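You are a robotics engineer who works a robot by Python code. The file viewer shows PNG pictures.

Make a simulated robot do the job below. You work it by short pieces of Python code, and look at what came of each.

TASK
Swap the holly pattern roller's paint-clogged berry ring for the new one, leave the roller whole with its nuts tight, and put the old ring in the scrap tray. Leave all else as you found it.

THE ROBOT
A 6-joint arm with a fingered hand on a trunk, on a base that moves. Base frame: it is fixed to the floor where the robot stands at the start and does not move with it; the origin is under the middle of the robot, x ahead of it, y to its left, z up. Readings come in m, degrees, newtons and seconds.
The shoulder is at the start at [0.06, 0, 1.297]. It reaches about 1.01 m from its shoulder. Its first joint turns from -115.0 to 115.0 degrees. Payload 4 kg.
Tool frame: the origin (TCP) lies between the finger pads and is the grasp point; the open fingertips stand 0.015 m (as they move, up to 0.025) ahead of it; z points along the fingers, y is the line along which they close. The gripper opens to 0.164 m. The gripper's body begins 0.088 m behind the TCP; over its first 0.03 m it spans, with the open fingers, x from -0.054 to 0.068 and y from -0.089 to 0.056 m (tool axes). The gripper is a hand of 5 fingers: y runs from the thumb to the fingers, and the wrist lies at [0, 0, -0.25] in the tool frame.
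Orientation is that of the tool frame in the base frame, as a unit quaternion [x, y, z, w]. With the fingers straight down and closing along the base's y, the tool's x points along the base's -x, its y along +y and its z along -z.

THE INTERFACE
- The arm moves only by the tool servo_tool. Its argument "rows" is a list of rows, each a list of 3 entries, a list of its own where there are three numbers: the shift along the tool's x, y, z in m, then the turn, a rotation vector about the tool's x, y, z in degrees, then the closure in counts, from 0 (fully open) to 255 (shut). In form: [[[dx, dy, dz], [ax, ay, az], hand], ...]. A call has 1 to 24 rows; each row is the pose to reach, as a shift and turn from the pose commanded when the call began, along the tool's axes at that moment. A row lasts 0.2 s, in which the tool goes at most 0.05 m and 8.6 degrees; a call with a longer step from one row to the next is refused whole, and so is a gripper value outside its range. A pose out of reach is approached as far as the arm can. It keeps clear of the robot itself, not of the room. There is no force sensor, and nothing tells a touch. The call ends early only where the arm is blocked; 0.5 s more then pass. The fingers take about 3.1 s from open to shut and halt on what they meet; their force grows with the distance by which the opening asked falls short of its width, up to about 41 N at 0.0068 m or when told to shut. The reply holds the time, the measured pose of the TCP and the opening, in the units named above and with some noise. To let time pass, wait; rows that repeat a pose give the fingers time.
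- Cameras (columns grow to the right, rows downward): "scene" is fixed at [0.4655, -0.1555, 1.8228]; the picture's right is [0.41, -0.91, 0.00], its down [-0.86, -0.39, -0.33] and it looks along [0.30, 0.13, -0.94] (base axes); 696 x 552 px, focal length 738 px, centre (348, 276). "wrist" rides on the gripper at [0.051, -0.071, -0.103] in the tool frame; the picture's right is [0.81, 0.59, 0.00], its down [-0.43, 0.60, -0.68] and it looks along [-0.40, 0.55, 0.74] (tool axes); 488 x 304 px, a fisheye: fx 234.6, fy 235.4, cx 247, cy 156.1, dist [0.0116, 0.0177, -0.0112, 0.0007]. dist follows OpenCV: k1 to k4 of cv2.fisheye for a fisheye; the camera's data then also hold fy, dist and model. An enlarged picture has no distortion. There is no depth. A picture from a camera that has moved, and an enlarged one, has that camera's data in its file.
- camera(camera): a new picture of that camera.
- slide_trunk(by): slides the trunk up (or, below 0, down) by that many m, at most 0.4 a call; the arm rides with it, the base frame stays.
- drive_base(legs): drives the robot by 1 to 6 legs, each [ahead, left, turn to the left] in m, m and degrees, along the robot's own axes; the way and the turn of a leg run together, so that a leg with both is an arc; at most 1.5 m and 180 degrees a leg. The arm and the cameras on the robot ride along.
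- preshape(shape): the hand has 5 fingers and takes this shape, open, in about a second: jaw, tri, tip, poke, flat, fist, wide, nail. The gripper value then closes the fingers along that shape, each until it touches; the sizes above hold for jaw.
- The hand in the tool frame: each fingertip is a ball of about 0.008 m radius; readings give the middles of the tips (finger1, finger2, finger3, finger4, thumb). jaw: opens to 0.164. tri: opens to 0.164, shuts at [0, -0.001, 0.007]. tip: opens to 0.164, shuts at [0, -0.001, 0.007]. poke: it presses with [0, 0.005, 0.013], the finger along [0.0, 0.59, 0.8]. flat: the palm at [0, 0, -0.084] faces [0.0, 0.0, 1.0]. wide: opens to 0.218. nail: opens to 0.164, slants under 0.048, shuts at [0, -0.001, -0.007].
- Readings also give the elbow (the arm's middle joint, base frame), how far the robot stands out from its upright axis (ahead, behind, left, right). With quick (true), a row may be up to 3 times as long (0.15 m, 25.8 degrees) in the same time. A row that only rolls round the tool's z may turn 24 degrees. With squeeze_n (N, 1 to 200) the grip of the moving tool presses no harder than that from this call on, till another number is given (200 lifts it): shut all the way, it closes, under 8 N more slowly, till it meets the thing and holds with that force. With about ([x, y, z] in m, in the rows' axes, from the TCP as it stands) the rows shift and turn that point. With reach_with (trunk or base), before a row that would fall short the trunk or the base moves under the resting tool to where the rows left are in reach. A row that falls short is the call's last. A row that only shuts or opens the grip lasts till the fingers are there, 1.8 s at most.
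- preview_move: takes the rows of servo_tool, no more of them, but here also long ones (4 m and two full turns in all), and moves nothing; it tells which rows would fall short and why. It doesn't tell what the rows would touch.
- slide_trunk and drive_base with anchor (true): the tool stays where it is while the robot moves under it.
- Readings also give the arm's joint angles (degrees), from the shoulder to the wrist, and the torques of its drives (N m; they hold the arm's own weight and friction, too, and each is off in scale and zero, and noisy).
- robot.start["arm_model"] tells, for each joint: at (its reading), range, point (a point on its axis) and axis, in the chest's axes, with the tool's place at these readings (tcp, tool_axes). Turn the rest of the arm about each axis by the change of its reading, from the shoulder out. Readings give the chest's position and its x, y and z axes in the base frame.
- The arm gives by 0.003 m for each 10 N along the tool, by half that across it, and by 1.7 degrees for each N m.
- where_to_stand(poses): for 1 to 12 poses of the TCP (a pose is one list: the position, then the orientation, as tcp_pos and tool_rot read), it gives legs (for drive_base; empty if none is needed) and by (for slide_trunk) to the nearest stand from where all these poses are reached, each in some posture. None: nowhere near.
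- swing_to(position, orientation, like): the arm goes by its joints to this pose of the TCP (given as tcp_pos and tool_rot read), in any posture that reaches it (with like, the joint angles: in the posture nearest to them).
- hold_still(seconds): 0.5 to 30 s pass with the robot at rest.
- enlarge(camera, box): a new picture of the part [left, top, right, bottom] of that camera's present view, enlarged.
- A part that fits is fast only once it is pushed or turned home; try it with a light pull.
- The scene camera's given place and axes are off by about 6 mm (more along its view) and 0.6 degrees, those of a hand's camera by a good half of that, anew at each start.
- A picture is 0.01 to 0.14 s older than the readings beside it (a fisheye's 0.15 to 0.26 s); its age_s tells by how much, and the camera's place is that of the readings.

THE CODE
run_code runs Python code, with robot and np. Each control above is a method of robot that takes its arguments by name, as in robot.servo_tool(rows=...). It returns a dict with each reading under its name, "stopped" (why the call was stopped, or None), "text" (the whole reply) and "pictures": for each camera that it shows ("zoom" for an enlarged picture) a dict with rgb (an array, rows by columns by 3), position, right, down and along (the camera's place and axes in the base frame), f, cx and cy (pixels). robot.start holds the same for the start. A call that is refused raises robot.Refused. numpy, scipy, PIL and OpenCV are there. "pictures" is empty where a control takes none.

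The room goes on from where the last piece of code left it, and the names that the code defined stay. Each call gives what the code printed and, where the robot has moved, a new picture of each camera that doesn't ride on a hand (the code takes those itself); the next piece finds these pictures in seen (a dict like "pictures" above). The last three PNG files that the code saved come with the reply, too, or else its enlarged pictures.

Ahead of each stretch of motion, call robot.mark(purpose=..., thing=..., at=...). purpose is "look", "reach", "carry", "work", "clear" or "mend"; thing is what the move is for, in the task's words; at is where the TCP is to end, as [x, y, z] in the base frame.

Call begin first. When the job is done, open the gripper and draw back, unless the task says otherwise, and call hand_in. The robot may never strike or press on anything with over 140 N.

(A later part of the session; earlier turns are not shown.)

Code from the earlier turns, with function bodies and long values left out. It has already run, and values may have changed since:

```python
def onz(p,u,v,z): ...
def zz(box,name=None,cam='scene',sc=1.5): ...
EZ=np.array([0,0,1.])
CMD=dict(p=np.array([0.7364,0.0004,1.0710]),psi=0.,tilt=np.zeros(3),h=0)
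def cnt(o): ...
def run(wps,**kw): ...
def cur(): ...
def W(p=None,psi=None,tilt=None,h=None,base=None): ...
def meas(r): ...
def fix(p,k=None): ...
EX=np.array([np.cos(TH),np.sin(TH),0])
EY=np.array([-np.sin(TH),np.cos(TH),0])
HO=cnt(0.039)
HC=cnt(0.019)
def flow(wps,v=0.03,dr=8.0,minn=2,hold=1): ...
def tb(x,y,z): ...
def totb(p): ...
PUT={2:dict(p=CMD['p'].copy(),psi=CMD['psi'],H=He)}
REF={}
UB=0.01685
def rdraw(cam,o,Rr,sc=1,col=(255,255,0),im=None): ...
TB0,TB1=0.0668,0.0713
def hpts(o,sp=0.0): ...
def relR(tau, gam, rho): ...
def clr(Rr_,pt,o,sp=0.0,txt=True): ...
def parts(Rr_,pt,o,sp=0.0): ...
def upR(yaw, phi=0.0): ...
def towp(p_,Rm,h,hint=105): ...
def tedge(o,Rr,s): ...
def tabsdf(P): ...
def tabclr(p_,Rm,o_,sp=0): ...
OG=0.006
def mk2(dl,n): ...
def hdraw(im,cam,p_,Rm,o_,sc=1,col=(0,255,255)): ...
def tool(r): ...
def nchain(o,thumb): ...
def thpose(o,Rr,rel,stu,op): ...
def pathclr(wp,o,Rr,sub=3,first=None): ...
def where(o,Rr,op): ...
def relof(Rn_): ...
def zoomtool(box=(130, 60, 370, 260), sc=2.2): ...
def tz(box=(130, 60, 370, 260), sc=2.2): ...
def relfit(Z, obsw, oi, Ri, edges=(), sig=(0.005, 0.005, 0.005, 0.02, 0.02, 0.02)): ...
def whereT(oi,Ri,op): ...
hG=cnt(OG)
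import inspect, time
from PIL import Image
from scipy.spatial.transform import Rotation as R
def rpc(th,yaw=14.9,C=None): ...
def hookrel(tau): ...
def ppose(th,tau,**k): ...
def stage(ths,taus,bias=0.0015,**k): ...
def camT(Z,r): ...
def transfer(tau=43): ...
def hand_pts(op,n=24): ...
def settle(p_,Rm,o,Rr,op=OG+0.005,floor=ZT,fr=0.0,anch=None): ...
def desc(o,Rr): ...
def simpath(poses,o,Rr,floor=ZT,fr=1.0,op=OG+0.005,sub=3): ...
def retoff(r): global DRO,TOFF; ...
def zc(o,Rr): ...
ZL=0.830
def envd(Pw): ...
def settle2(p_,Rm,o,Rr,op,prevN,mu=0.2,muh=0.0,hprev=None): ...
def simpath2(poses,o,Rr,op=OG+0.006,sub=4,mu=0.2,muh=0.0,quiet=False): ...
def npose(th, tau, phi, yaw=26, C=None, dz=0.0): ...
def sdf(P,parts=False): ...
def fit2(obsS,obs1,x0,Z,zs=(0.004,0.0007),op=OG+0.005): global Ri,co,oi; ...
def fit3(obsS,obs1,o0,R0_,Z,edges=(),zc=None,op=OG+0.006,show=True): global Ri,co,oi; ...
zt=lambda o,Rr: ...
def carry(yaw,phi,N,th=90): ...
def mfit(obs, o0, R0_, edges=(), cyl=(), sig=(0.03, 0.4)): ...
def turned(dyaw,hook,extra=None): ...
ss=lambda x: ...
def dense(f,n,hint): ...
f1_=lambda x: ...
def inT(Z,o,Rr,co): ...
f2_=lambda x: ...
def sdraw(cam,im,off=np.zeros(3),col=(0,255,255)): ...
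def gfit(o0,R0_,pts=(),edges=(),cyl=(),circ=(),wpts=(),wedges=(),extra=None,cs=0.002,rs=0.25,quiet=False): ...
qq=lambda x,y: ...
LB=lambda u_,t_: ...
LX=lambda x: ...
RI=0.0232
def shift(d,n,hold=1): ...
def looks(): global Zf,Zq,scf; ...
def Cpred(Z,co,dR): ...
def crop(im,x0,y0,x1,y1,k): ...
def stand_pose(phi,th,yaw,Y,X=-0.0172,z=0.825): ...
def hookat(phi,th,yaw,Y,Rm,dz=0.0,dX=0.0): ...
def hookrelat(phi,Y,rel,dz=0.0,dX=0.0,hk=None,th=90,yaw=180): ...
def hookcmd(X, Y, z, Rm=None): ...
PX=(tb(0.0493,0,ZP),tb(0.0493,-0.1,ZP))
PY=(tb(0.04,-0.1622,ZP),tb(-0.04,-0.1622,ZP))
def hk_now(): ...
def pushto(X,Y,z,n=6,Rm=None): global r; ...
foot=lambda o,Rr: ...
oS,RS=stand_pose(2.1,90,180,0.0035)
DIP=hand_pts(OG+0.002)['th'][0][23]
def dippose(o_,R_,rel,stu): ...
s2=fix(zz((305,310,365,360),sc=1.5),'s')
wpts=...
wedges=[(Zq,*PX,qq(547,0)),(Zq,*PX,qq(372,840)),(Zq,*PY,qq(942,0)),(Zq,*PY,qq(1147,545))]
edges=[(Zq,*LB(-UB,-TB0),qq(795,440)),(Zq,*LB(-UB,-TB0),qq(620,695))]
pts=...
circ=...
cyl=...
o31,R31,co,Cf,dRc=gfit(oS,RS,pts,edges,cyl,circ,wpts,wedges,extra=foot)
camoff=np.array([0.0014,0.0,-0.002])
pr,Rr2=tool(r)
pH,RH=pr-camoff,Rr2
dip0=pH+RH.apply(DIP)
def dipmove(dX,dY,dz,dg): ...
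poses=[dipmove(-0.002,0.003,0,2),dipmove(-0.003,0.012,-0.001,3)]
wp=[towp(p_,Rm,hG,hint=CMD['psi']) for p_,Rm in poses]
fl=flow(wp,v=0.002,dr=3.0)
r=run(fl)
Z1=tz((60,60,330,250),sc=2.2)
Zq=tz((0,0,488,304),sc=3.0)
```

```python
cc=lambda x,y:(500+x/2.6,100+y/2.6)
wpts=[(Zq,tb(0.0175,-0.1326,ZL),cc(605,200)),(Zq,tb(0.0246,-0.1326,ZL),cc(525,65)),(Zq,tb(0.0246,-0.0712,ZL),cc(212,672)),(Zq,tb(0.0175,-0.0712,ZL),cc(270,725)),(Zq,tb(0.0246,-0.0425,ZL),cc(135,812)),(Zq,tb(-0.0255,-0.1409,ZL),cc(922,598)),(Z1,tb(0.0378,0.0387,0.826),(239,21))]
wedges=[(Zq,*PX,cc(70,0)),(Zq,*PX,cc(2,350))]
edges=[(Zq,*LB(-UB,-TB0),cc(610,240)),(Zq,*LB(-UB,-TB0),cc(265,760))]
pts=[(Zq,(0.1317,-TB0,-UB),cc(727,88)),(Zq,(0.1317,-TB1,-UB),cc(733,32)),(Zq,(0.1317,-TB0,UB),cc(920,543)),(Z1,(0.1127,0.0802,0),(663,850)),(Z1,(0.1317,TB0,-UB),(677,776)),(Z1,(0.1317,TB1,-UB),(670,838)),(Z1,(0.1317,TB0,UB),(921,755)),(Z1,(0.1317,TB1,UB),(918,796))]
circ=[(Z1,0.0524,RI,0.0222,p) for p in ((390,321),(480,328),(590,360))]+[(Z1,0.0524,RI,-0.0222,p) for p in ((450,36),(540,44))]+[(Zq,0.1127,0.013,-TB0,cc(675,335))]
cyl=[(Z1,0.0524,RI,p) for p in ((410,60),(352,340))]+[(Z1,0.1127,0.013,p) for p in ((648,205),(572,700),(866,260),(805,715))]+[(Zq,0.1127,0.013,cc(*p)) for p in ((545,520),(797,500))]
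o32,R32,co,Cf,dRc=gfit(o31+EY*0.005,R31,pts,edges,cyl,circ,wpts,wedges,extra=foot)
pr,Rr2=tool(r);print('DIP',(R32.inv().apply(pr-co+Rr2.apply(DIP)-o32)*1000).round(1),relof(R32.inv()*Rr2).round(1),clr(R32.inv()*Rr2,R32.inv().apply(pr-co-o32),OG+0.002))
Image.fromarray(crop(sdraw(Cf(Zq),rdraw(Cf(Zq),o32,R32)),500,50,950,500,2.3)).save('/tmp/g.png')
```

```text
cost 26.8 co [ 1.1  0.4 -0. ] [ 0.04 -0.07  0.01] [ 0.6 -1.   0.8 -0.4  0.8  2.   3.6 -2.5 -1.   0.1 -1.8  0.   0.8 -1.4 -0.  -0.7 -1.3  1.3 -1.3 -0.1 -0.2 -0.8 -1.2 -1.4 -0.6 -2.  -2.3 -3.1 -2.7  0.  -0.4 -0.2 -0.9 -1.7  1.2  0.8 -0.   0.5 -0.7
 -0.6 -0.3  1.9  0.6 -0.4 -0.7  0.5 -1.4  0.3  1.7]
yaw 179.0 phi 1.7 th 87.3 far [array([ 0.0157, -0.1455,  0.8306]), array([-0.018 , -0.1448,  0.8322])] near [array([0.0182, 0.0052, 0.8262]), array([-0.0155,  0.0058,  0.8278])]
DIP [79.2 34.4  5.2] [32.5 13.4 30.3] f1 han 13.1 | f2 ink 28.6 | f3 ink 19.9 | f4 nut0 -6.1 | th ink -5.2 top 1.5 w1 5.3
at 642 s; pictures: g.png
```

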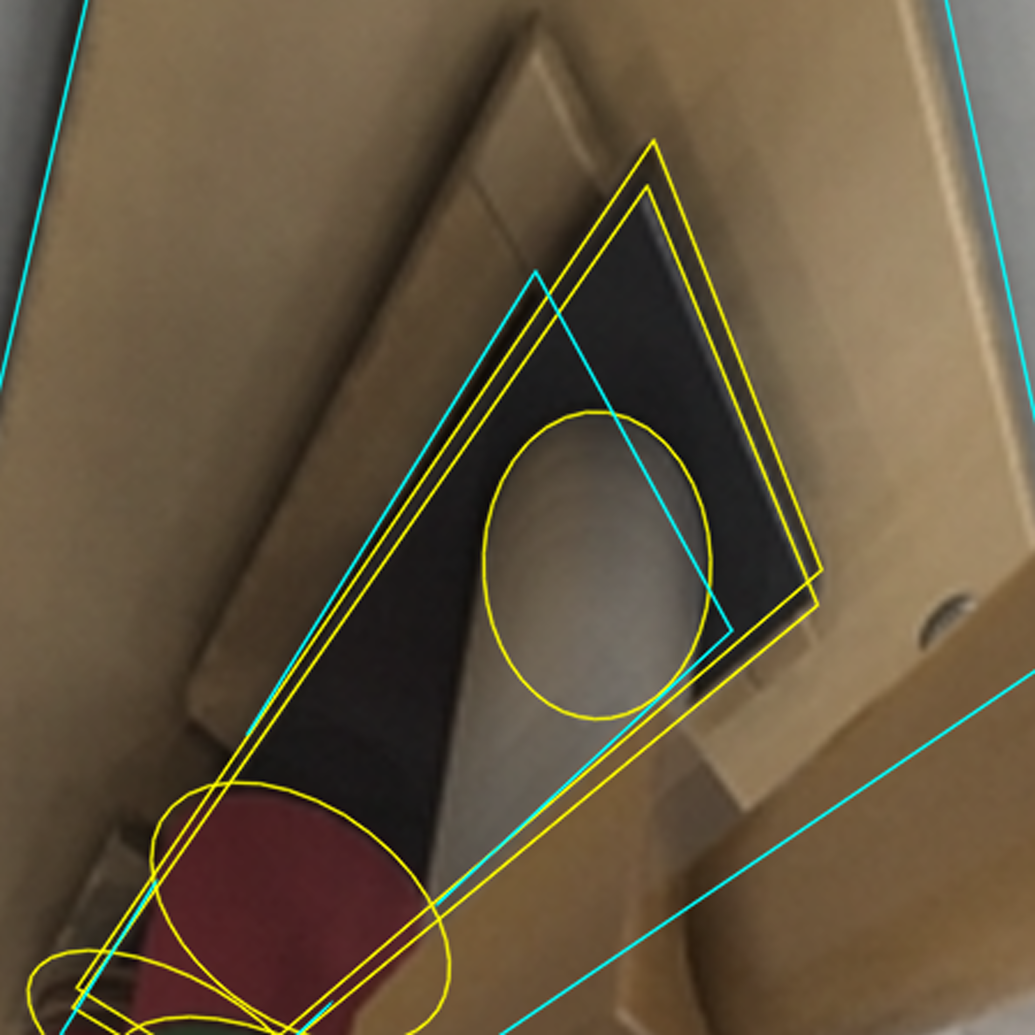

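```python
d1=EY*0.0135-EZ*0.001
w_=W(CMD['p']+d1);robot.mark(purpose='mend',thing='holly pattern roller',at=[float(x) for x in w_[0]])
r=run(flow([w_],v=0.002));meas(r);print(r['fingertips'][4],r['joint angles'])
Z1=tz((60,60,330,250),sc=2.2);Image.fromarray(Z1['rgb']).save('/tmp/w.png')
Zq=tz((0,0,488,304),sc=3.0);Image.fromarray(crop(Zq['rgb'],480,0,930,450,2.3)).save('/tmp/g.png')
s2=fix(zz((300,305,380,375),sc=1.5),'s');Image.fromarray(sdraw(s2,s2['rgb'].copy())).save('/tmp/s.png')
```

```text
t 644.2 cmd [0.6989 0.0257 0.9423] -63.9 dp mm [-3.8  1.2 -0. ] drot [ 0.47  0.08 -0.08] open 0.0066 j7 -27.1 tq [-3.05, -24.89, -0.04, -3.83, 1.01, -1.21, -0.17]
[0.0002, -0.0115, -0.0081] [14.2, 73.0, 0.0, 91.5, -135.6, -53.8, -27.1]
at 644 s; pictures: scene, w.png, g.png, s.png
```

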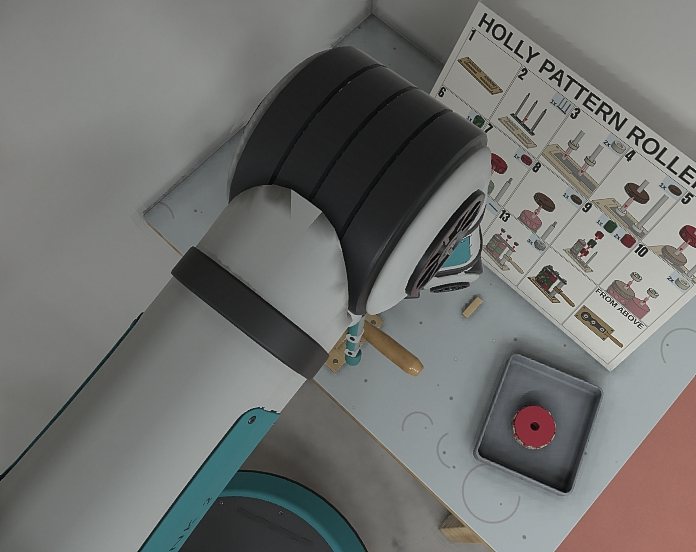

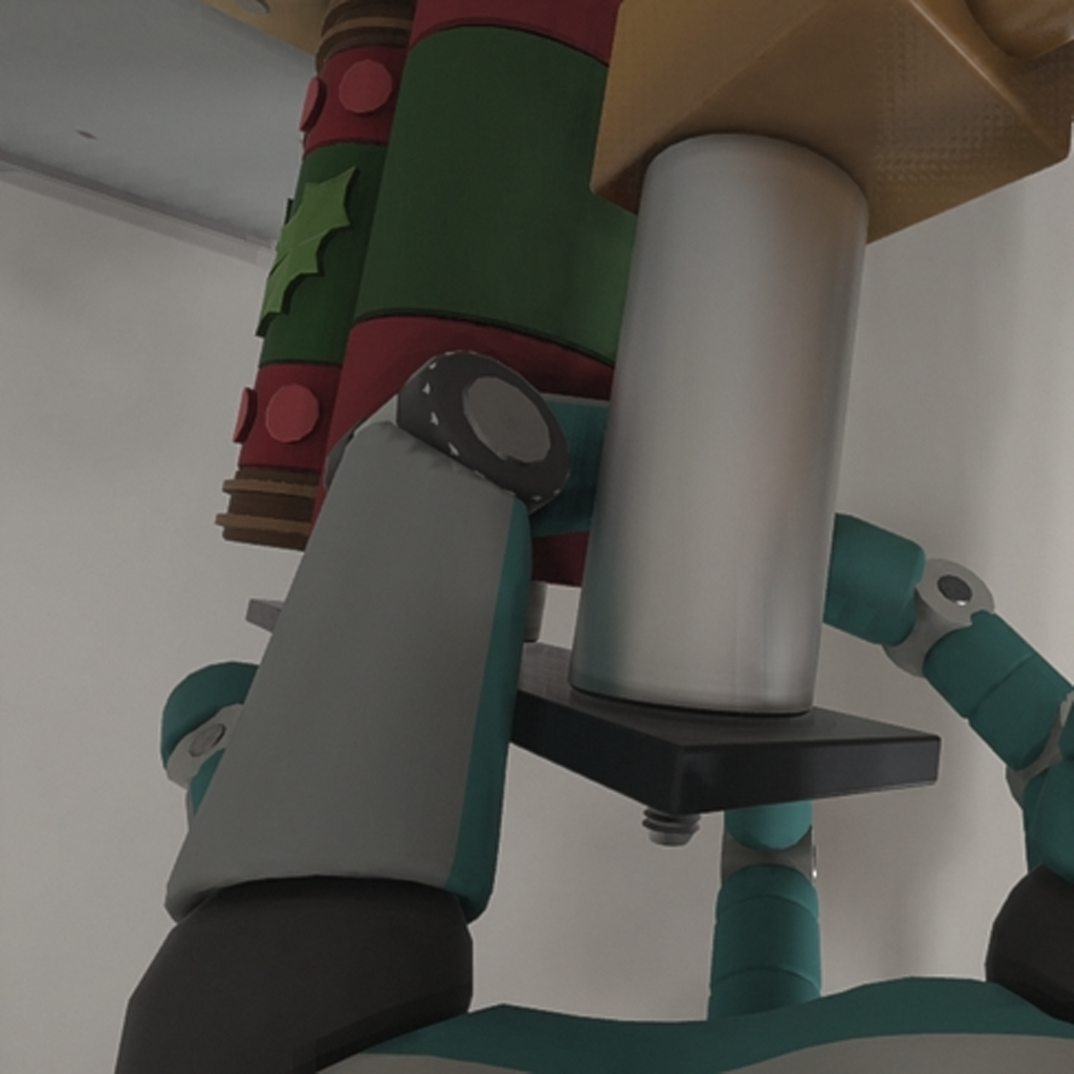

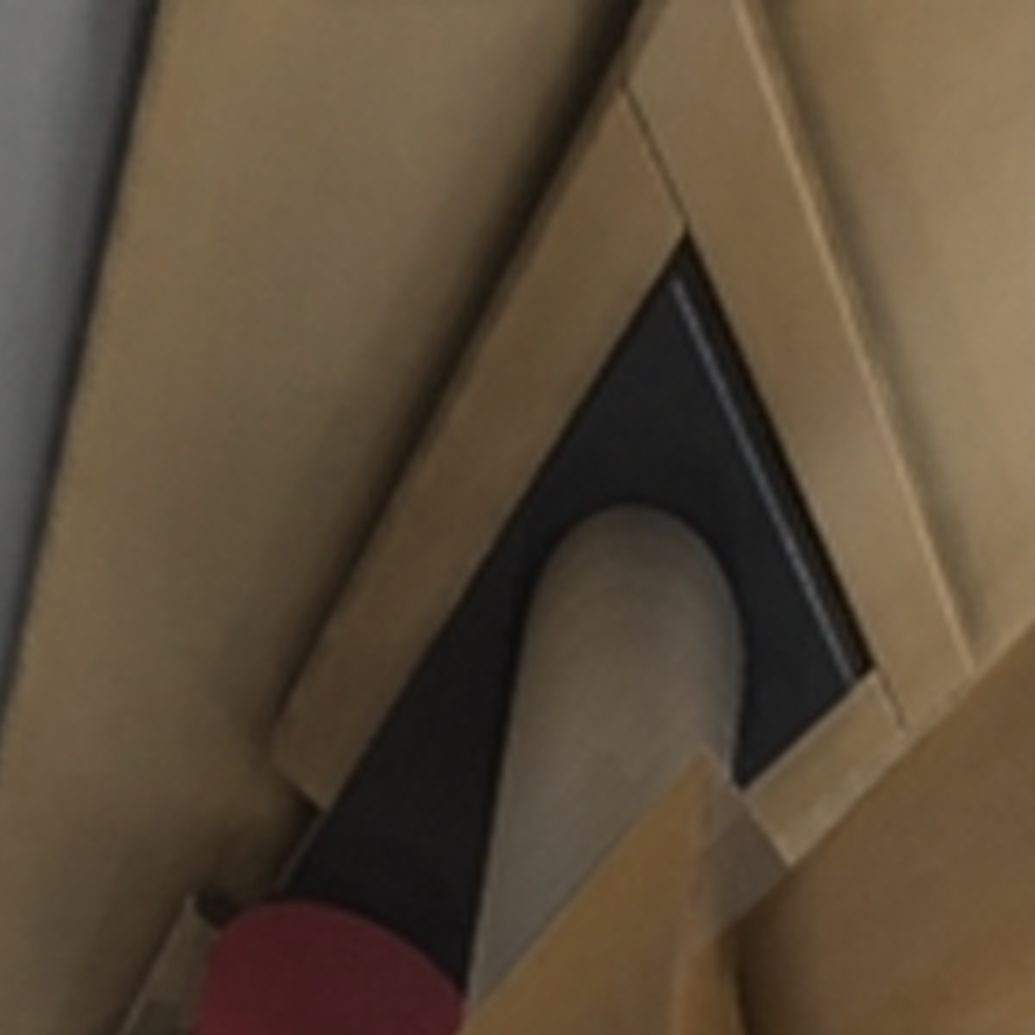

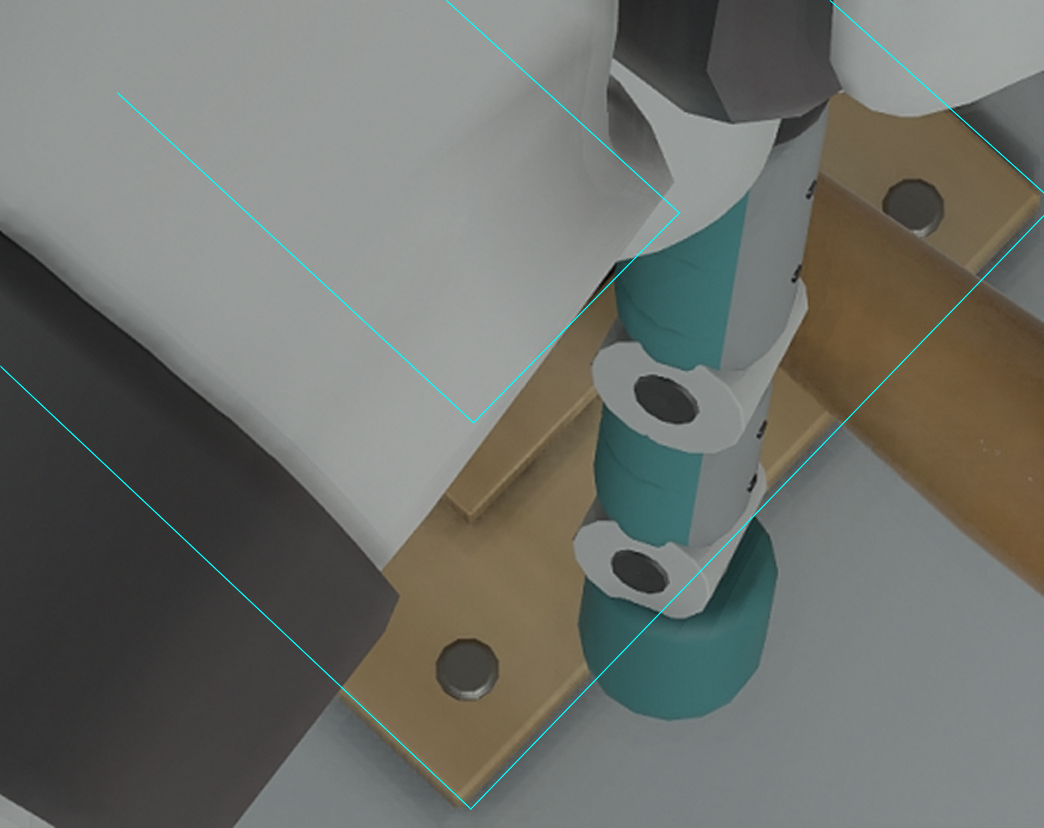

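```python
oS,RS=stand_pose(0,90,180,0.0188);print(totb(oS))
Cq=Cpred(Z1,camoff,R.identity())
# place of the hand from the roller's own features
obs=[(Z1,(0.1127,0.0802,0),(669,840)),(Z1,(0.1317,TB0,-UB),(686,745)),(Z1,(0.1317,TB1,-UB),(679,812)),(Z1,(0.1317,TB0,UB),(940,736)),(Z1,(0.1317,TB1,UB),(937,780))]
c3=lambda x,y:(480+x/2.3,y/2.3)
wp_=[(Z,oS+RS.apply(P_),px) for Z,P_,px in obs]+[(Zq,tb(0.0175,-0.1326,ZL),c3(688,230)),(Zq,tb(-0.0182,-0.1326,ZL),c3(876,668)),(Zq,tb(0.0246,-0.0712,ZL),c3(272,760))]
_,_,co,Cf,dRc=gfit(oS,RS,wpts=wp_)
camoff=co.copy();pr,Rr2=tool(r);pH,RH=pr-camoff,dRc*Rr2
print('DIP',(RS.inv().apply(pH+RH.apply(DIP)-oS)*1000).round(1),relof(RS.inv()*RH).round(1),clr(RS.inv()*RH,RS.inv().apply(pH-oS),OG+0.002))
for rel in ((35,14,30),(35,19,30),(35,14,22),(30,14,22)):
    Rn_=relR(*rel);print(rel,'y',Rn_.apply([0,1,0]).round(2),'z',Rn_.apply([0,0,1]).round(2))
    pt=np.array([0.0875,0.04,0.0])-Rn_.apply(DIP)
    for op in (0.008,0.02,0.035,0.05,0.07,0.09,0.11): print('  ',op,((Rn_.apply(hpts(op)['th'][0][0])+pt)*1000).round(0),clr(Rn_,pt,op))
```

```text
[-0.0004 -0.0002  0.8963]
cost 29.6 co [ 6.2 -1.6  2.9] [ 0.04 -2.7   0.06] [ 6.9 -4.1 -0.4  2.1 -1.   0.6  0.9 -1.2  0.2 -1.3 -0.4 -0.3  0.2  4.  -0.2 -0.1]
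yaw 180.0 phi -0.0 th 90.0 far [array([ 0.0165, -0.1319,  0.825 ]), array([-0.0172, -0.1319,  0.825 ])] near [array([0.0165, 0.0188, 0.825 ]), array([-0.0172,  0.0188,  0.825 ])]
DIP [76.5 35.3  5.6] [32.6 14.7 29.6] f1 blk 12.9 | f2 ink 27.1 | f3 ink 18.7 | f4 nut0 -4.7 | th ink -7.7 top 0.4 w1 2.8
(35, 14, 30) y [0.08 0.5  0.86] z [-0.54 -0.71  0.46]
   0.008 [86. 46. 20.] f1 han 12.1 | f2 top 21.6 | f3 top 16.4 | f4 nut0 -0.3 | th tube 1.1 ink 2.5 top 6.0
   0.02 [85. 43. 15.] f1 han 12.1 | f2 top 26.0 | f3 top 19.6 | f4 nut0 -0.3 | th ink 1.8 tube 3.2 top 9.6
   0.035 [85. 39.  9.] f1 han 12.1 | f2 top 31.7 | f3 top 23.9 | f4 nut0 -0.3 | th ink 0.7 tube 4.2 w1 11.2
   0.05 [84. 35.  2.] f1 han 12.1 | f2 top 37.5 | f3 top 28.7 | f4 nut0 -0.3 | th ink -0.6 tube 5.4 w1 9.9
   0.07 [76. 21.  1.] f1 han 12.1 | f2 top 41.6 | f3 ink 38.5 | f4 nut0 -0.3 | th ink -8.6 w1 1.9 tube 11.0
   0.09 [75. 16. -8.] f1 han 12.1 | f2 top 42.3 | f3 ink 46.4 | f4 nut0 -0.3 | th ink -8.2 w1 2.3 blk 10.8
   0.11 [ 75.  11. -17.] f1 han 12.1 | f2 top 42.8 | f3 top 54.0 | f4 nut0 -0.3 | th ink -4.9 w1 5.6 blk 12.1
(35, 19, 30) y [0.   0.5  0.87] z [-0.57 -0.71  0.41]
   0.008 [84. 46. 20.] f1 han 18.6 | f2 top 22.0 | f3 top 15.8 | f4 nut0 6.1 | th tube 0.1 ink 2.1 top 4.2
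   0.02 [84. 43. 15.] f1 han 18.6 | f2 top 26.7 | f3 top 18.7 | f4 nut0 6.1 | th ink 1.4 tube 2.3 top 7.6
   0.035 [84. 39.  8.] f1 han 18.6 | f2 top 32.7 | f3 top 22.7 | f4 nut0 6.1 | th ink 0.2 tube 3.8 w1 10.7
   0.05 [84. 35.  2.] f1 han 18.6 | f2 top 38.9 | f3 top 27.2 | f4 nut0 6.1 | th ink -0.8 tube 5.0 w1 9.7
   0.07 [76. 21. -0.] f1 han 18.6 | f2 top 43.7 | f3 ink 35.7 | f4 nut0 6.1 | th ink -8.7 w1 1.8 tube 10.1
   0.09 [76. 16. -9.] f1 han 18.6 | f2 top 44.2 | f3 ink 43.7 | f4 nut0 6.1 | th ink -7.1 w1 3.4 blk 9.6
   0.11 [ 76.  11. -18.] f1 han 18.6 | f2 top 44.6 | f3 top 50.8 | f4 nut0 6.1 | th ink -3.0 w1 7.5 blk 10.6
(35, 14, 22) y [0.01 0.53 0.85] z [-0.44 -0.76  0.48]
   0.008 [85. 46. 20.] f1 han 17.6 | f2 top 20.3 | f3 top 15.6 | f4 nut0 -1.4 | th tube 1.6 ink 2.4 top 6.1
   0.02 [85. 43. 15.] f1 han 17.6 | f2 top 24.7 | f3 top 18.7 | f4 nut0 -1.4 | th ink 1.8 tube 2.9 top 10.0
   0.035 [85. 39.  9.] f1 han 17.6 | f2 top 30.3 | f3 top 22.8 | f4 nut0 -1.4 | th ink 1.0 tube 3.6 w1 11.5
   0.05 [85. 35.  2.] f1 han 17.6 | f2 top 36.2 | f3 top 27.4 | f4 nut0 -1.4 | th ink 0.0 tube 4.6 w1 10.5
   0.07 [79. 20.  1.] f1 han 17.6 | f2 top 44.4 | f3 ink 36.4 | f4 nut0 -1.4 | th ink -6.0 w1 4.5 tube 8.8
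   0.09 [79. 15. -7.] f1 han 17.6 | f2 top 45.2 | f3 ink 44.0 | f4 nut0 -1.4 | th ink -5.2 w1 5.3 blk 7.8
   0.11 [ 79.   9. -16.] f1 han 17.6 | f2 top 45.8 | f3 top 51.8 | f4 nut0 -1.4 | th ink -2.1 w1 8.4 blk 8.6
(30, 14, 22) y [-0.03  0.46  0.89] z [-0.44 -0.8   0.41]
   0.008 [84. 45. 21.] f1 han 18.5 | f2 top 22.8 | f3 ink 17.1 | f4 nut0 -2.2 | th tube 1.2 ink 2.2 top 3.1
   0.02 [84. 42. 15.] f1 han 18.5 | f2 top 27.2 | f3 ink 19.5 | f4 nut0 -2.2 | th ink 1.7 tube 2.8 top 7.0
   0.035 [85. 38.  9.] f1 han 18.5 | f2 top 33.0 | f3 ink 23.4 | f4 nut0 -2.2 | th ink 0.8 tube 3.5 top 10.9
   0.05 [85. 35.  2.] f1 han 18.5 | f2 top 38.9 | f3 ink 28.1 | f4 nut0 -2.2 | th ink 0.0 tube 4.4 w1 10.5
   0.07 [79. 20. -1.] f1 han 18.5 | f2 top 46.4 | f3 ink 35.6 | f4 nut0 -2.2 | th ink -5.6 w1 4.9 tube 8.7
   0.09 [79. 15. -9.] f1 han 18.5 | f2 top 47.1 | f3 ink 43.1 | f4 nut0 -2.2 | th ink -3.9 w1 6.6 blk 7.9
   0.11 [ 80.  10. -18.] f1 han 18.5 | f2 top 47.6 | f3 ink 51.2 | f4 nut0 -2.2 | th ink 0.3 blk 8.7 w1 10.8
at 644 s; pictures: none, as the robot has not moved
```

```python
camoff=np.array([0.0012,0.0002,-0.001]);pr,Rr2=tool(r);pH,RH=pr-camoff,Rr2;dip0=pH+RH.apply(DIP)
print('DIP by readings',(RS.inv().apply(dip0-oS)*1000).round(1),relof(RS.inv()*RH).round(1))
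TOFF=np.array([-0.0024,0.0034,0.0008])-camoff;DRO=R.from_rotvec(np.radians([0.35,0.25,-0.4]))
p_,Rm=dippose(oS,RS,(35,19,30),(0.0875,0.038,-0.001));print(clr(RS.inv()*Rm,RS.inv().apply(p_-oS),OG+0.002))
w_=towp(p_,Rm,hG,hint=CMD['psi']);print(cur(),w_,totb(w_[0])-totb(CMD['p']))
robot.mark(purpose='clear',thing='holly pattern roller',at=[float(x) for x in w_[0]])
r=run(flow([w_],v=0.003,dr=2));meas(r);print(r['fingertips'][4],r['joint angles'])
Z1=tz((60,60,330,250),sc=2.2);Image.fromarray(Z1['rgb']).save('/tmp/w.png')
Zq=tz((0,0,488,304),sc=3.0);Image.fromarray(crop(Zq['rgb'],480,0,930,450,2.3)).save('/tmp/g.png')
```

```text
DIP by readings [76.8 37.6  0.7] [35.1 16.  28. ]
f1 han 17.1 | f2 top 21.9 | f3 top 15.2 | f4 nut0 6.3 | th tube 0.6 ink 2.0 top 5.8
(array([0.6989, 0.0257, 0.9423]), -63.94400236848373, array([41.0955, 16.1925, -0.    ]), np.float64(246.0)) (array([0.6963, 0.0144, 0.9416]), np.float64(-61.151267220106), array([43.3896, 12.798 , -0.    ]), 246) [ 0.0013 -0.0115 -0.0007]
t 645.5 cmd [0.6963 0.0144 0.9416] -61.2 dp mm [-1.9  3.2  0.5] drot [ 0.4   0.57 -0.75] open 0.0051 j7 -30.5 tq [-0.29, -23.24, -0.04, -3.24, -0.03, -1.01, 0.08]
[0.0004, -0.0111, -0.0073] [16.5, 72.9, 0.0, 93.0, -132.7, -53.2, -30.5]
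at 646 s; pictures: scene, w.png, g.png
```

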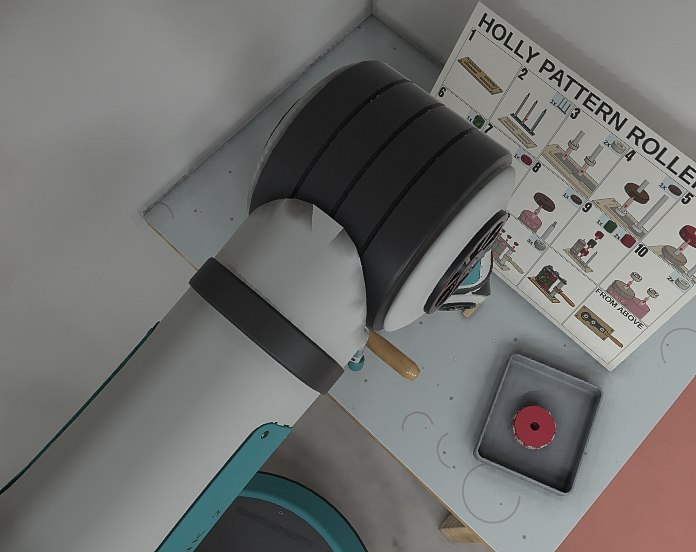

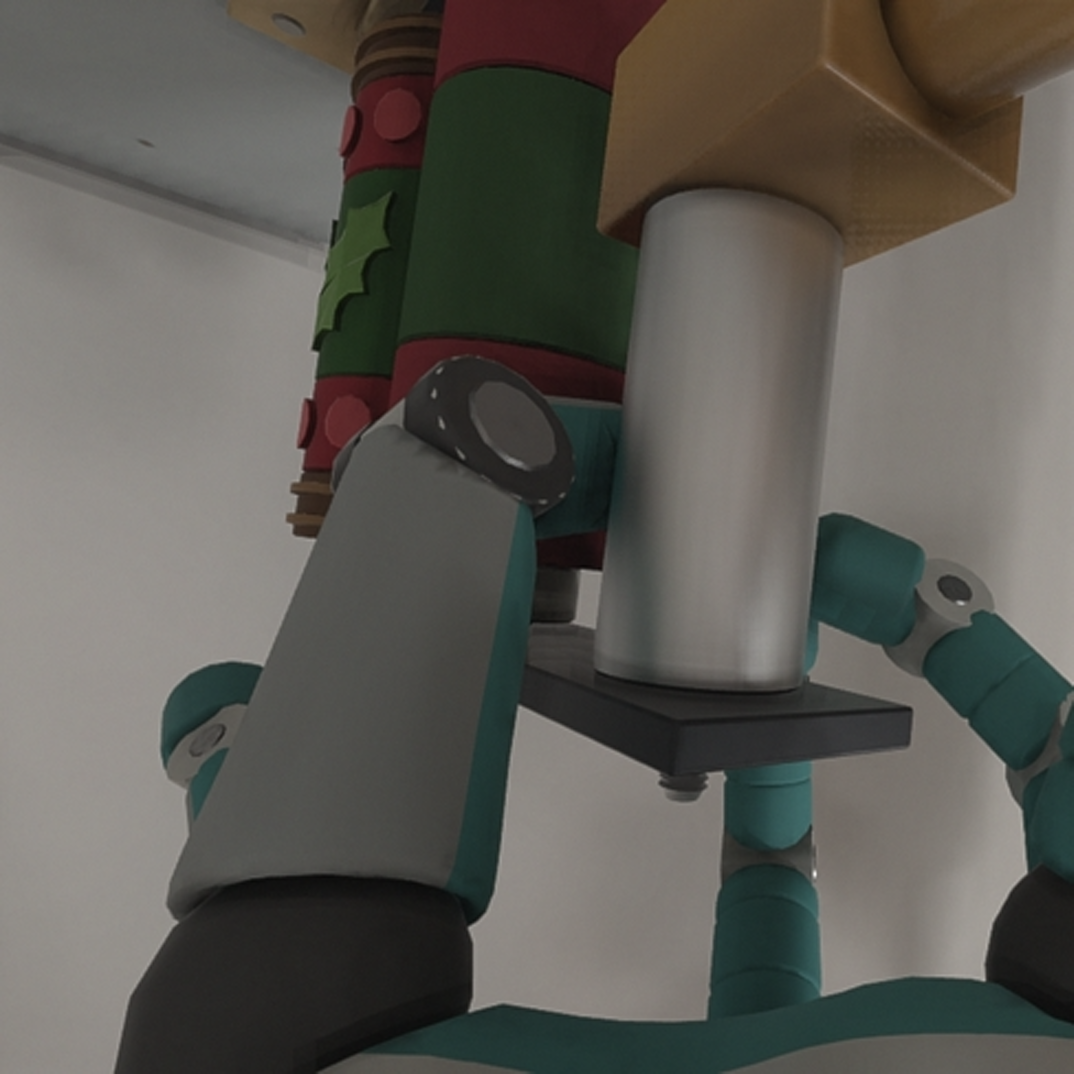

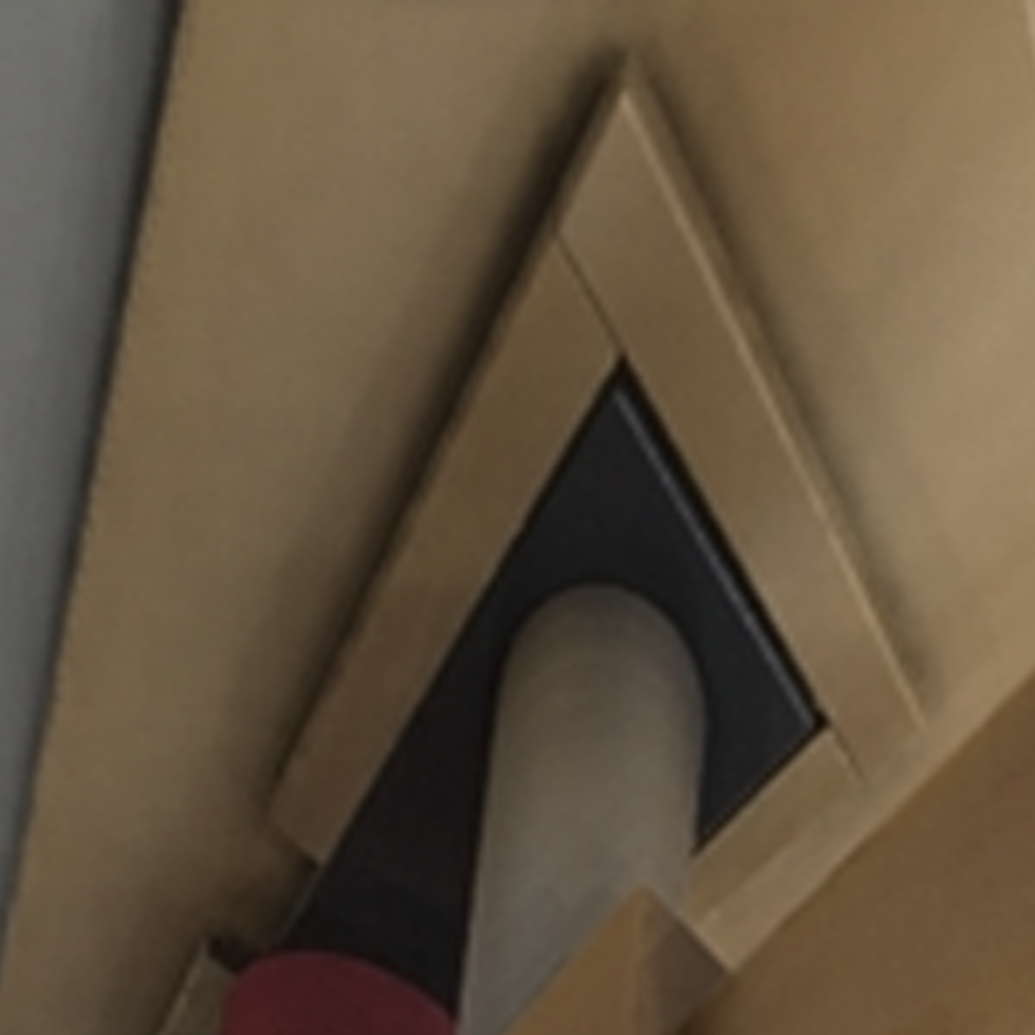

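```python
obs=[(Z1,(0.1127,0.0802,0),(683,797)),(Z1,(0.1317,TB0,-UB),(680,724)),(Z1,(0.1317,TB1,-UB),(673,777)),(Z1,(0.1317,TB0,UB),(912,707)),(Z1,(0.1317,TB1,UB),(910,745))]
wp_=[(Z,oS+RS.apply(P_),px) for Z,P_,px in obs]+[(Zq,tb(0.0175,-0.1326,ZL),c3(622,352)),(Zq,tb(-0.0182,-0.1326,ZL),c3(832,722)),(Zq,tb(0.0246,-0.0712,ZL),c3(268,818)),(Zq,tb(0.0246,-0.1407,ZL),c3(626,90)),(Z1,tb(0.0378,0.0387,0.826),(288,24))]
_,_,co,Cf,dRc=gfit(oS,RS,wpts=wp_)
camoff=co.copy();pr,Rr2=tool(r);pH,RH=pr-camoff,Rr2;retoff(r)
print('DIP',(RS.inv().apply(pH+RH.apply(DIP)-oS)*1000).round(1),relof(RS.inv()*RH).round(1),clr(RS.inv()*RH,RS.inv().apply(pH-oS),OG+0.002))
def wd(L): return [towp(pH+RS.apply(np.array(d)/1000),RH,cnt(op),hint=CMD['psi']) for d,op in L]
L=[((1,0,-2),0.03),((2,1,-8),0.048),((5,2,-19),0.052),((8,6,-23),0.085),((10,20,-24),0.115),((14,50,-24),0.13),((20,100,-26),0.14)]
wp=wd(L);pathclr(wp,oS,RS,sub=4)
```

```text
cost 12.6 co [-0.4 -2.   0.6] [0.29 0.56 0.25] [ 3.3 -1.4 -2.4 -0.1 -1.8 -0.3  1.1  0.2  0.4  0.5  0.  -0.8  0.1  1.   0.6  1.   1.   0.1 -1.5  0.4]
yaw 180.0 phi -0.0 th 90.0 far [array([ 0.0165, -0.1319,  0.825 ]), array([-0.0172, -0.1319,  0.825 ])] near [array([0.0165, 0.0188, 0.825 ]), array([-0.0172,  0.0188,  0.825 ])]
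TOFF [-1.5  5.2 -0.1] DRO [ 0.4   0.57 -0.75]
DIP [84.7 36.2 -2.4] [34.7 18.5 29.9] f1 han 14.0 | f2 top 21.6 | f3 ink 13.3 | f4 nut0 6.4 | th ink -1.0 tube 3.8 top 7.6
th-ink -1.9 ; th-tube 4.6 ; f4-nut0 6.9 ; th-w1 8.6
th-ink -2.2 ; th-tube 6.5 ; f1-han 7.5 ; th-w1 8.3
f1-han -1.6 ; th-ink 0.9 ; f3-top 6.9 ; th-tube 8.2
f1-han -3.8 ; th-ink 0.2 ; th-w1 10.7 ; f3-top 12.7
f1-han -3.0 ; th-ink 13.8 ; th-blk 19.5 ; f3-top 23.0
f1-han 2.6 ; th-ink 25.0 ; th-top 29.1 ; f1-blk 31.2
f1-han 25.2 ; th-top 28.0 ; th-ink 33.6 ; th-tube 36.9
at 646 s; pictures: none, as the robot has not moved
```

```python
def minclr(d,op,Rm=None):
    Rm=Rm or RH;Pp=parts(RS.inv()*Rm,RS.inv().apply(pH-oS)+np.array(d)/1000,op);k=min(Pp,key=Pp.get);return Pp[k]*1000,k
for L in ([((2,3,-1),0.02),((4,12,-3),0.04),((6,18,-9),0.048),((8,24,-17),0.052),((11,30,-22),0.08),((13,42,-24),0.11),((16,70,-25),0.13),((20,110,-26),0.14)],
          [((2,3,-1),0.02),((4,12,-3),0.04),((6,19,-8),0.048),((8,27,-15),0.052),((12,33,-18),0.08),((14,44,-20),0.11),((16,70,-22),0.13),((20,110,-24),0.14)]):
    wp=wd(L);pathclr(wp,oS,RS,sub=4)
    # the same with the fingers lagging by 10 mm
    print([ (round(m,1),k) for m,k in (minclr(d,max(op-0.012,0.006)) for d,op in L)]);print()
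```

```text
th-ink -0.6 ; th-tube 3.8 ; f4-nut0 6.9 ; th-top 8.0
th-ink 0.1 ; th-tube 4.1 ; f4-nut0 9.5 ; th-w1 10.6
th-ink 0.9 ; th-tube 4.1 ; th-top 7.2 ; th-w1 11.4
th-top 2.3 ; th-ink 4.6 ; th-tube 4.8 ; f1-han 7.1
th-ink 1.5 ; f1-han 5.2 ; th-top 10.8 ; th-tube 12.0
f1-han 5.9 ; th-ink 13.6 ; th-top 16.5 ; th-tube 20.5
f1-han 14.3 ; th-top 22.3 ; th-ink 25.4 ; th-tube 30.7
th-top 30.1 ; th-tube 39.4 ; f1-han 40.5 ; th-ink 41.5
[(np.float64(0.9), ('th', 'ink')), (np.float64(1.0), ('th', 'ink')), (np.float64(2.6), ('th', 'ink')), (np.float64(-0.8), ('th', 'top')), (np.float64(5.2), ('f1', 'han')), (np.float64(9.6), ('f1', 'han')), (np.float64(22.4), ('th', 'top')), (np.float64(46.3), ('th', 'top'))]

th-ink -0.6 ; th-tube 3.8 ; f4-nut0 6.9 ; th-top 8.0
th-ink 0.1 ; th-tube 4.1 ; f4-nut0 9.5 ; th-w1 10.6
th-ink 0.9 ; th-tube 4.0 ; th-top 6.2 ; th-w1 11.4
th-top -0.8 ; th-ink 4.2 ; th-tube 4.3 ; f1-han 9.9
th-ink 0.6 ; th-top 7.3 ; f1-han 9.9 ; th-tube 10.6
f1-han 10.7 ; th-ink 11.6 ; th-top 11.9 ; th-tube 16.8
f1-han 18.0 ; th-top 18.3 ; th-ink 22.9 ; th-tube 27.0
th-top 27.5 ; th-tube 37.0 ; th-ink 39.6 ; f1-han 41.6
[(np.float64(0.9), ('th', 'ink')), (np.float64(1.0), ('th', 'ink')), (np.float64(2.5), ('th', 'ink')), (np.float64(-3.8), ('th', 'top')), (np.float64(6.1), ('th', 'ink')), (np.float64(12.3), ('th', 'top')), (np.float64(19.5), ('th', 'top')), (np.float64(45.0), ('th', 'top'))]
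at 646 s; pictures: none, as the robot has not moved
```

```python
s2=fix(zz((360,320,440,395),sc=1.0),'s');Image.fromarray(s2['rgb']).save('/tmp/g.png')
L=[((1.5,1.5,-0.5),0.014),((2.5,4,-1),0.023),((3.5,8,-2),0.032),((4.5,12,-4),0.040),((5.5,15,-7),0.046),((6.5,18,-11),0.050),((7.5,20,-15),0.052),((9,22,-19),0.056),((11,24,-22),0.066),((12.5,27,-23.5),0.076),((13,32,-24),0.086),((13.5,39,-24.5),0.096),((14.5,50,-25),0.106),((16,68,-26),0.116),((18,90,-27),0.126),((20,108,-28),0.134),((21,118,-28),0.14),((21,120,-28),0.14)]
wp=wd(L)
print([round(minclr(d,op)[0],1) for d,op in L]);print([round(minclr(d,max(op-0.01,0.006))[0],1) for d,op in L])
robot.mark(purpose='clear',thing='holly pattern roller',at=[float(x) for x in wp[-1][0]])
r=run(wp);meas(r);print(r['joint angles'])
Zq=tz((0,0,488,304),sc=2.2);Image.fromarray(Zq['rgb']).save('/tmp/w.png')
```

```text
[np.float64(0.1), np.float64(0.3), np.float64(0.4), np.float64(0.9), np.float64(2.4), np.float64(4.7), np.float64(6.1), np.float64(1.5), np.float64(3.3), np.float64(3.2), np.float64(4.5), np.float64(7.5), np.float64(14.7), np.float64(22.4), np.float64(33.8), np.float64(47.0), np.float64(54.8), np.float64(56.3)]
[np.float64(0.5), np.float64(1.0), np.float64(1.2), np.float64(1.2), np.float64(2.0), np.float64(3.4), np.float64(3.7), np.float64(2.7), np.float64(3.3), np.float64(3.2), np.float64(4.5), np.float64(7.5), np.float64(13.4), np.float64(18.5), np.float64(31.6), np.float64(45.7), np.float64(53.9), np.float64(55.4)]
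t 649.6 cmd [ 0.7159 -0.0146  1.0616] -61.2 dp mm [-3.3  4.6  1.5] drot [ 0.36  0.43 -0.78] open 0.0999 j7 -24.0 tq [-0.36, -22.78, -0.01, -4.45, 0.09, -0.99, 0.04]
[19.1, 56.6, 0.0, 100.3, -138.6, -60.3, -24.0]
at 650 s; pictures: scene, g.png, w.png
```

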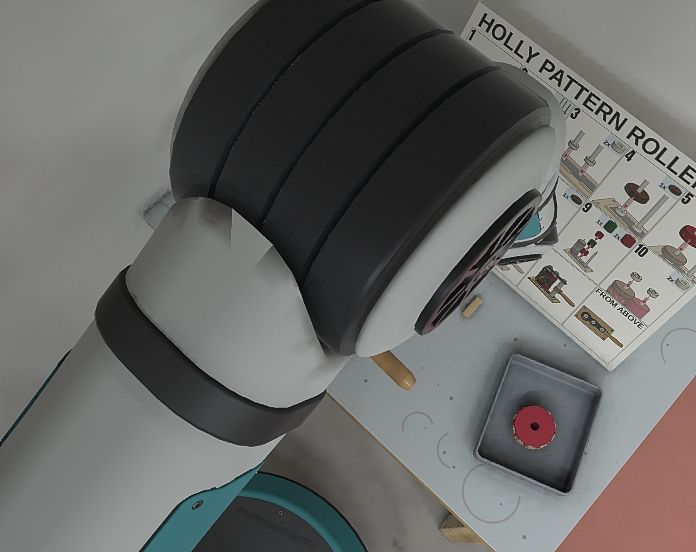

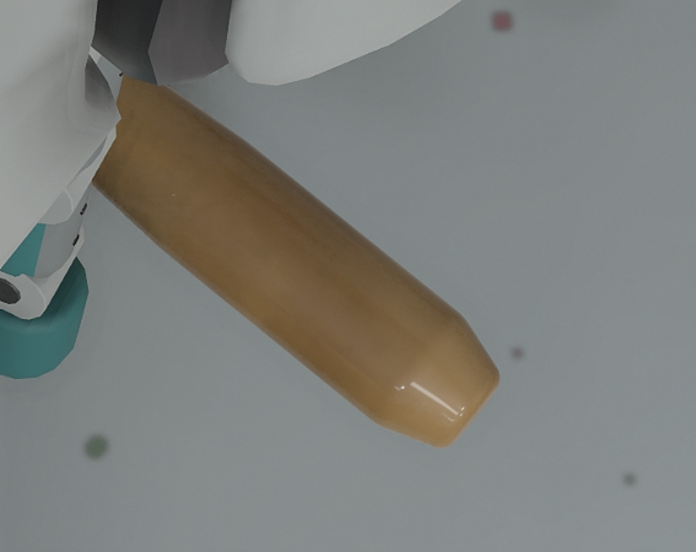

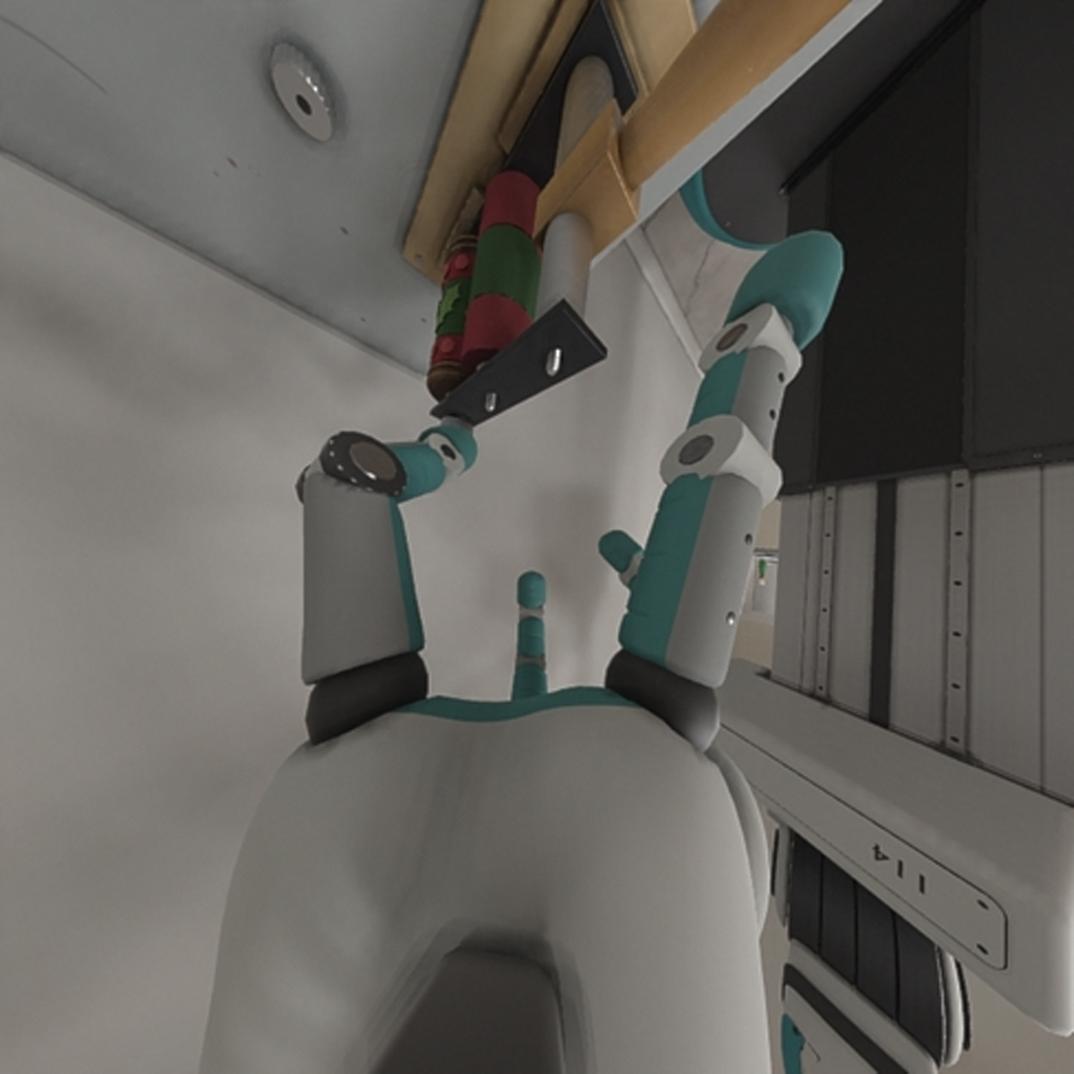

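```python
print('before',totb(onz(s2,472,412,0.8963)))
s2=fix(zz((360,330,440,405),sc=1.2),'s');Image.fromarray(s2['rgb']).save('/tmp/g.png')
Zt=tz((150,20,330,170),sc=2.0);Image.fromarray(Zt['rgb']).save('/tmp/w.png')
print(list(REF.keys()));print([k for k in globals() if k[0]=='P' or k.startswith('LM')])
print(PUT,HO,HC)
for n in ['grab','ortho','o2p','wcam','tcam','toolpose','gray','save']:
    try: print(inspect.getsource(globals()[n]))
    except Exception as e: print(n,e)
```

```text
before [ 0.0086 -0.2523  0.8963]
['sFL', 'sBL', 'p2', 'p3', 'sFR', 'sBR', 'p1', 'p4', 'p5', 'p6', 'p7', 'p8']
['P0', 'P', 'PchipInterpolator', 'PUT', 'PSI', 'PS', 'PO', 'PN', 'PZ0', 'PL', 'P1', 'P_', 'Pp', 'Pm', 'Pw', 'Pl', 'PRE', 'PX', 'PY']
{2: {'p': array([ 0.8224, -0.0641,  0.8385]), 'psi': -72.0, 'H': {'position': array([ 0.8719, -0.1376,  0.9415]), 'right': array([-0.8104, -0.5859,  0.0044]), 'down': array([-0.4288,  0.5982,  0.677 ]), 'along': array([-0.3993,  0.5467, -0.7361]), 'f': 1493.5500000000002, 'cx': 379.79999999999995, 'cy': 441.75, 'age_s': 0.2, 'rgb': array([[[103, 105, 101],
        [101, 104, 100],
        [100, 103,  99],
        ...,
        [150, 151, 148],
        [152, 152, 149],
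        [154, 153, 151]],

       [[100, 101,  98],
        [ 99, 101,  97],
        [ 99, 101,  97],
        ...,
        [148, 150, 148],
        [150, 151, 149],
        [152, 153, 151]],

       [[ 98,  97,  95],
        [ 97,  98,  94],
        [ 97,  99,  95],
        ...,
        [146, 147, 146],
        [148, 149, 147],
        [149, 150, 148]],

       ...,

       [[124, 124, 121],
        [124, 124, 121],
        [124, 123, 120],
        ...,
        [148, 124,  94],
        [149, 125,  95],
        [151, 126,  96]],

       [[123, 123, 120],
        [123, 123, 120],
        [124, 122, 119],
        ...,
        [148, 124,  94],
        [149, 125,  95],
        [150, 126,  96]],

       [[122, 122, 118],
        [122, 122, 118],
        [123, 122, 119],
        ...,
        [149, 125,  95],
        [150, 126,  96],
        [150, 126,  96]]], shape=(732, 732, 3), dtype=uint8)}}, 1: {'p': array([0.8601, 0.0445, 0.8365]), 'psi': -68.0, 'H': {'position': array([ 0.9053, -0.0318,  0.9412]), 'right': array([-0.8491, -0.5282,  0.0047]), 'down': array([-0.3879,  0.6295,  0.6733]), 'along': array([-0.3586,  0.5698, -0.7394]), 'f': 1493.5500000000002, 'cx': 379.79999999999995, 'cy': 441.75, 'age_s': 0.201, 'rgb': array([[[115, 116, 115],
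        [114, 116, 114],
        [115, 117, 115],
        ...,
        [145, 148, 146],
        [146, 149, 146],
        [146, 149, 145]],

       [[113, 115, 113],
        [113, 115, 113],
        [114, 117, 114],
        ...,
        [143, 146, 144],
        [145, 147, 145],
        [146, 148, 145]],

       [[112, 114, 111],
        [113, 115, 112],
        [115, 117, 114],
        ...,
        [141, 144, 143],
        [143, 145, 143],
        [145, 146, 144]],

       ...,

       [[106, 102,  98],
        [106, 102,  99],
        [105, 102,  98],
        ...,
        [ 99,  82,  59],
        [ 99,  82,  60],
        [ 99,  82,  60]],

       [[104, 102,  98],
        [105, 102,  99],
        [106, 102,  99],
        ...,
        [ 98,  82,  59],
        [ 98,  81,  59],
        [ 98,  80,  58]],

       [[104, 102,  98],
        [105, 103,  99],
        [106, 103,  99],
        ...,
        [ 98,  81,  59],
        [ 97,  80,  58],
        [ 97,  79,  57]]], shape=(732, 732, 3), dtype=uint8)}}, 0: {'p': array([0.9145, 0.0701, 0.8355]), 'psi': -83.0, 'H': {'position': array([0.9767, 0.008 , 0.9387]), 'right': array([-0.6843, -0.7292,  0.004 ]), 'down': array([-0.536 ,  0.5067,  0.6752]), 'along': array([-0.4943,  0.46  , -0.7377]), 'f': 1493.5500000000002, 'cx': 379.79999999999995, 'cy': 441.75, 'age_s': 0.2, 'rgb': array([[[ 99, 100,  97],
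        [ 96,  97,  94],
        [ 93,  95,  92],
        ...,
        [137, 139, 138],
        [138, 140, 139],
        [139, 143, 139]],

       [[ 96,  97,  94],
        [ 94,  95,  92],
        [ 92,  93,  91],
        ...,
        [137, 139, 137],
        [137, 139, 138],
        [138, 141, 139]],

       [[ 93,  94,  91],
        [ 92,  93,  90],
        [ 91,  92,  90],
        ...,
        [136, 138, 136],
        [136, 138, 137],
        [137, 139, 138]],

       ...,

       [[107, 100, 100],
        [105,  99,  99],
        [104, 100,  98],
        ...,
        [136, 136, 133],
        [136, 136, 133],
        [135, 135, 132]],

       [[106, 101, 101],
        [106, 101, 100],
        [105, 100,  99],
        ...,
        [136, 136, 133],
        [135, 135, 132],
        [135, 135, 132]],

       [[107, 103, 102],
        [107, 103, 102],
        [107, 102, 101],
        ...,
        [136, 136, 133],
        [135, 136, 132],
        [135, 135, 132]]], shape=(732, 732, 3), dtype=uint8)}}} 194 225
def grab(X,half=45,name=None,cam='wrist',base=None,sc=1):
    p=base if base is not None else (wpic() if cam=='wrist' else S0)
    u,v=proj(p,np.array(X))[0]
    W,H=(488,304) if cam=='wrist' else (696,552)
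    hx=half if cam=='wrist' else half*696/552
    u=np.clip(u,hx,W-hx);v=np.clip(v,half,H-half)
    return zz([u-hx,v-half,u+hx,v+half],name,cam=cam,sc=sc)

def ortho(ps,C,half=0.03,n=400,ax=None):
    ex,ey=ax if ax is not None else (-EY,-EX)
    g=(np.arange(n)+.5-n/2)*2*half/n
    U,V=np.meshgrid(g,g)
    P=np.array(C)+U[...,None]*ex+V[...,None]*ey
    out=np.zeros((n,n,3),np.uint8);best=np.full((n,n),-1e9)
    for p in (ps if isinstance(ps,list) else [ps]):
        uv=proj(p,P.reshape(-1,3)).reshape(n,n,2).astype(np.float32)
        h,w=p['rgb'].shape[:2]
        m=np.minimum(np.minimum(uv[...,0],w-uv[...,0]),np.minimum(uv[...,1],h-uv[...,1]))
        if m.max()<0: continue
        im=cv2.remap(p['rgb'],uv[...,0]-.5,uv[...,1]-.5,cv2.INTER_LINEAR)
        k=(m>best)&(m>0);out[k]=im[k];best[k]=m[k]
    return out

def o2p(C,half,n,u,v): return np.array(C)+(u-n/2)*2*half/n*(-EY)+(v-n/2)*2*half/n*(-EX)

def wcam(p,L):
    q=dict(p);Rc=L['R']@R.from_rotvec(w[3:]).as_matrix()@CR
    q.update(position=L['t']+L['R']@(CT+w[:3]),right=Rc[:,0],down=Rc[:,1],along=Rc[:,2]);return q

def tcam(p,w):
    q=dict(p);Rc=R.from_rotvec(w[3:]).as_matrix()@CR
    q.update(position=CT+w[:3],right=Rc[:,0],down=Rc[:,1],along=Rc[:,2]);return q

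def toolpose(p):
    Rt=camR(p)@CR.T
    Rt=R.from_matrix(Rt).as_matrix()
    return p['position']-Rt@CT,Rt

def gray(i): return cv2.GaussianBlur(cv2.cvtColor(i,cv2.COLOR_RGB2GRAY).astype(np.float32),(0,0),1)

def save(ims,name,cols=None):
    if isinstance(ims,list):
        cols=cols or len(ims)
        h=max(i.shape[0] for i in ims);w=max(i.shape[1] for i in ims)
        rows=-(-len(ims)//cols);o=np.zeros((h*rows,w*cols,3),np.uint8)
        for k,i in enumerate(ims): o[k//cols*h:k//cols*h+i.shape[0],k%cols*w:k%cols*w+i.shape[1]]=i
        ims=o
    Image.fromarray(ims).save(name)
at 650 s; pictures: g.png, w.png
```

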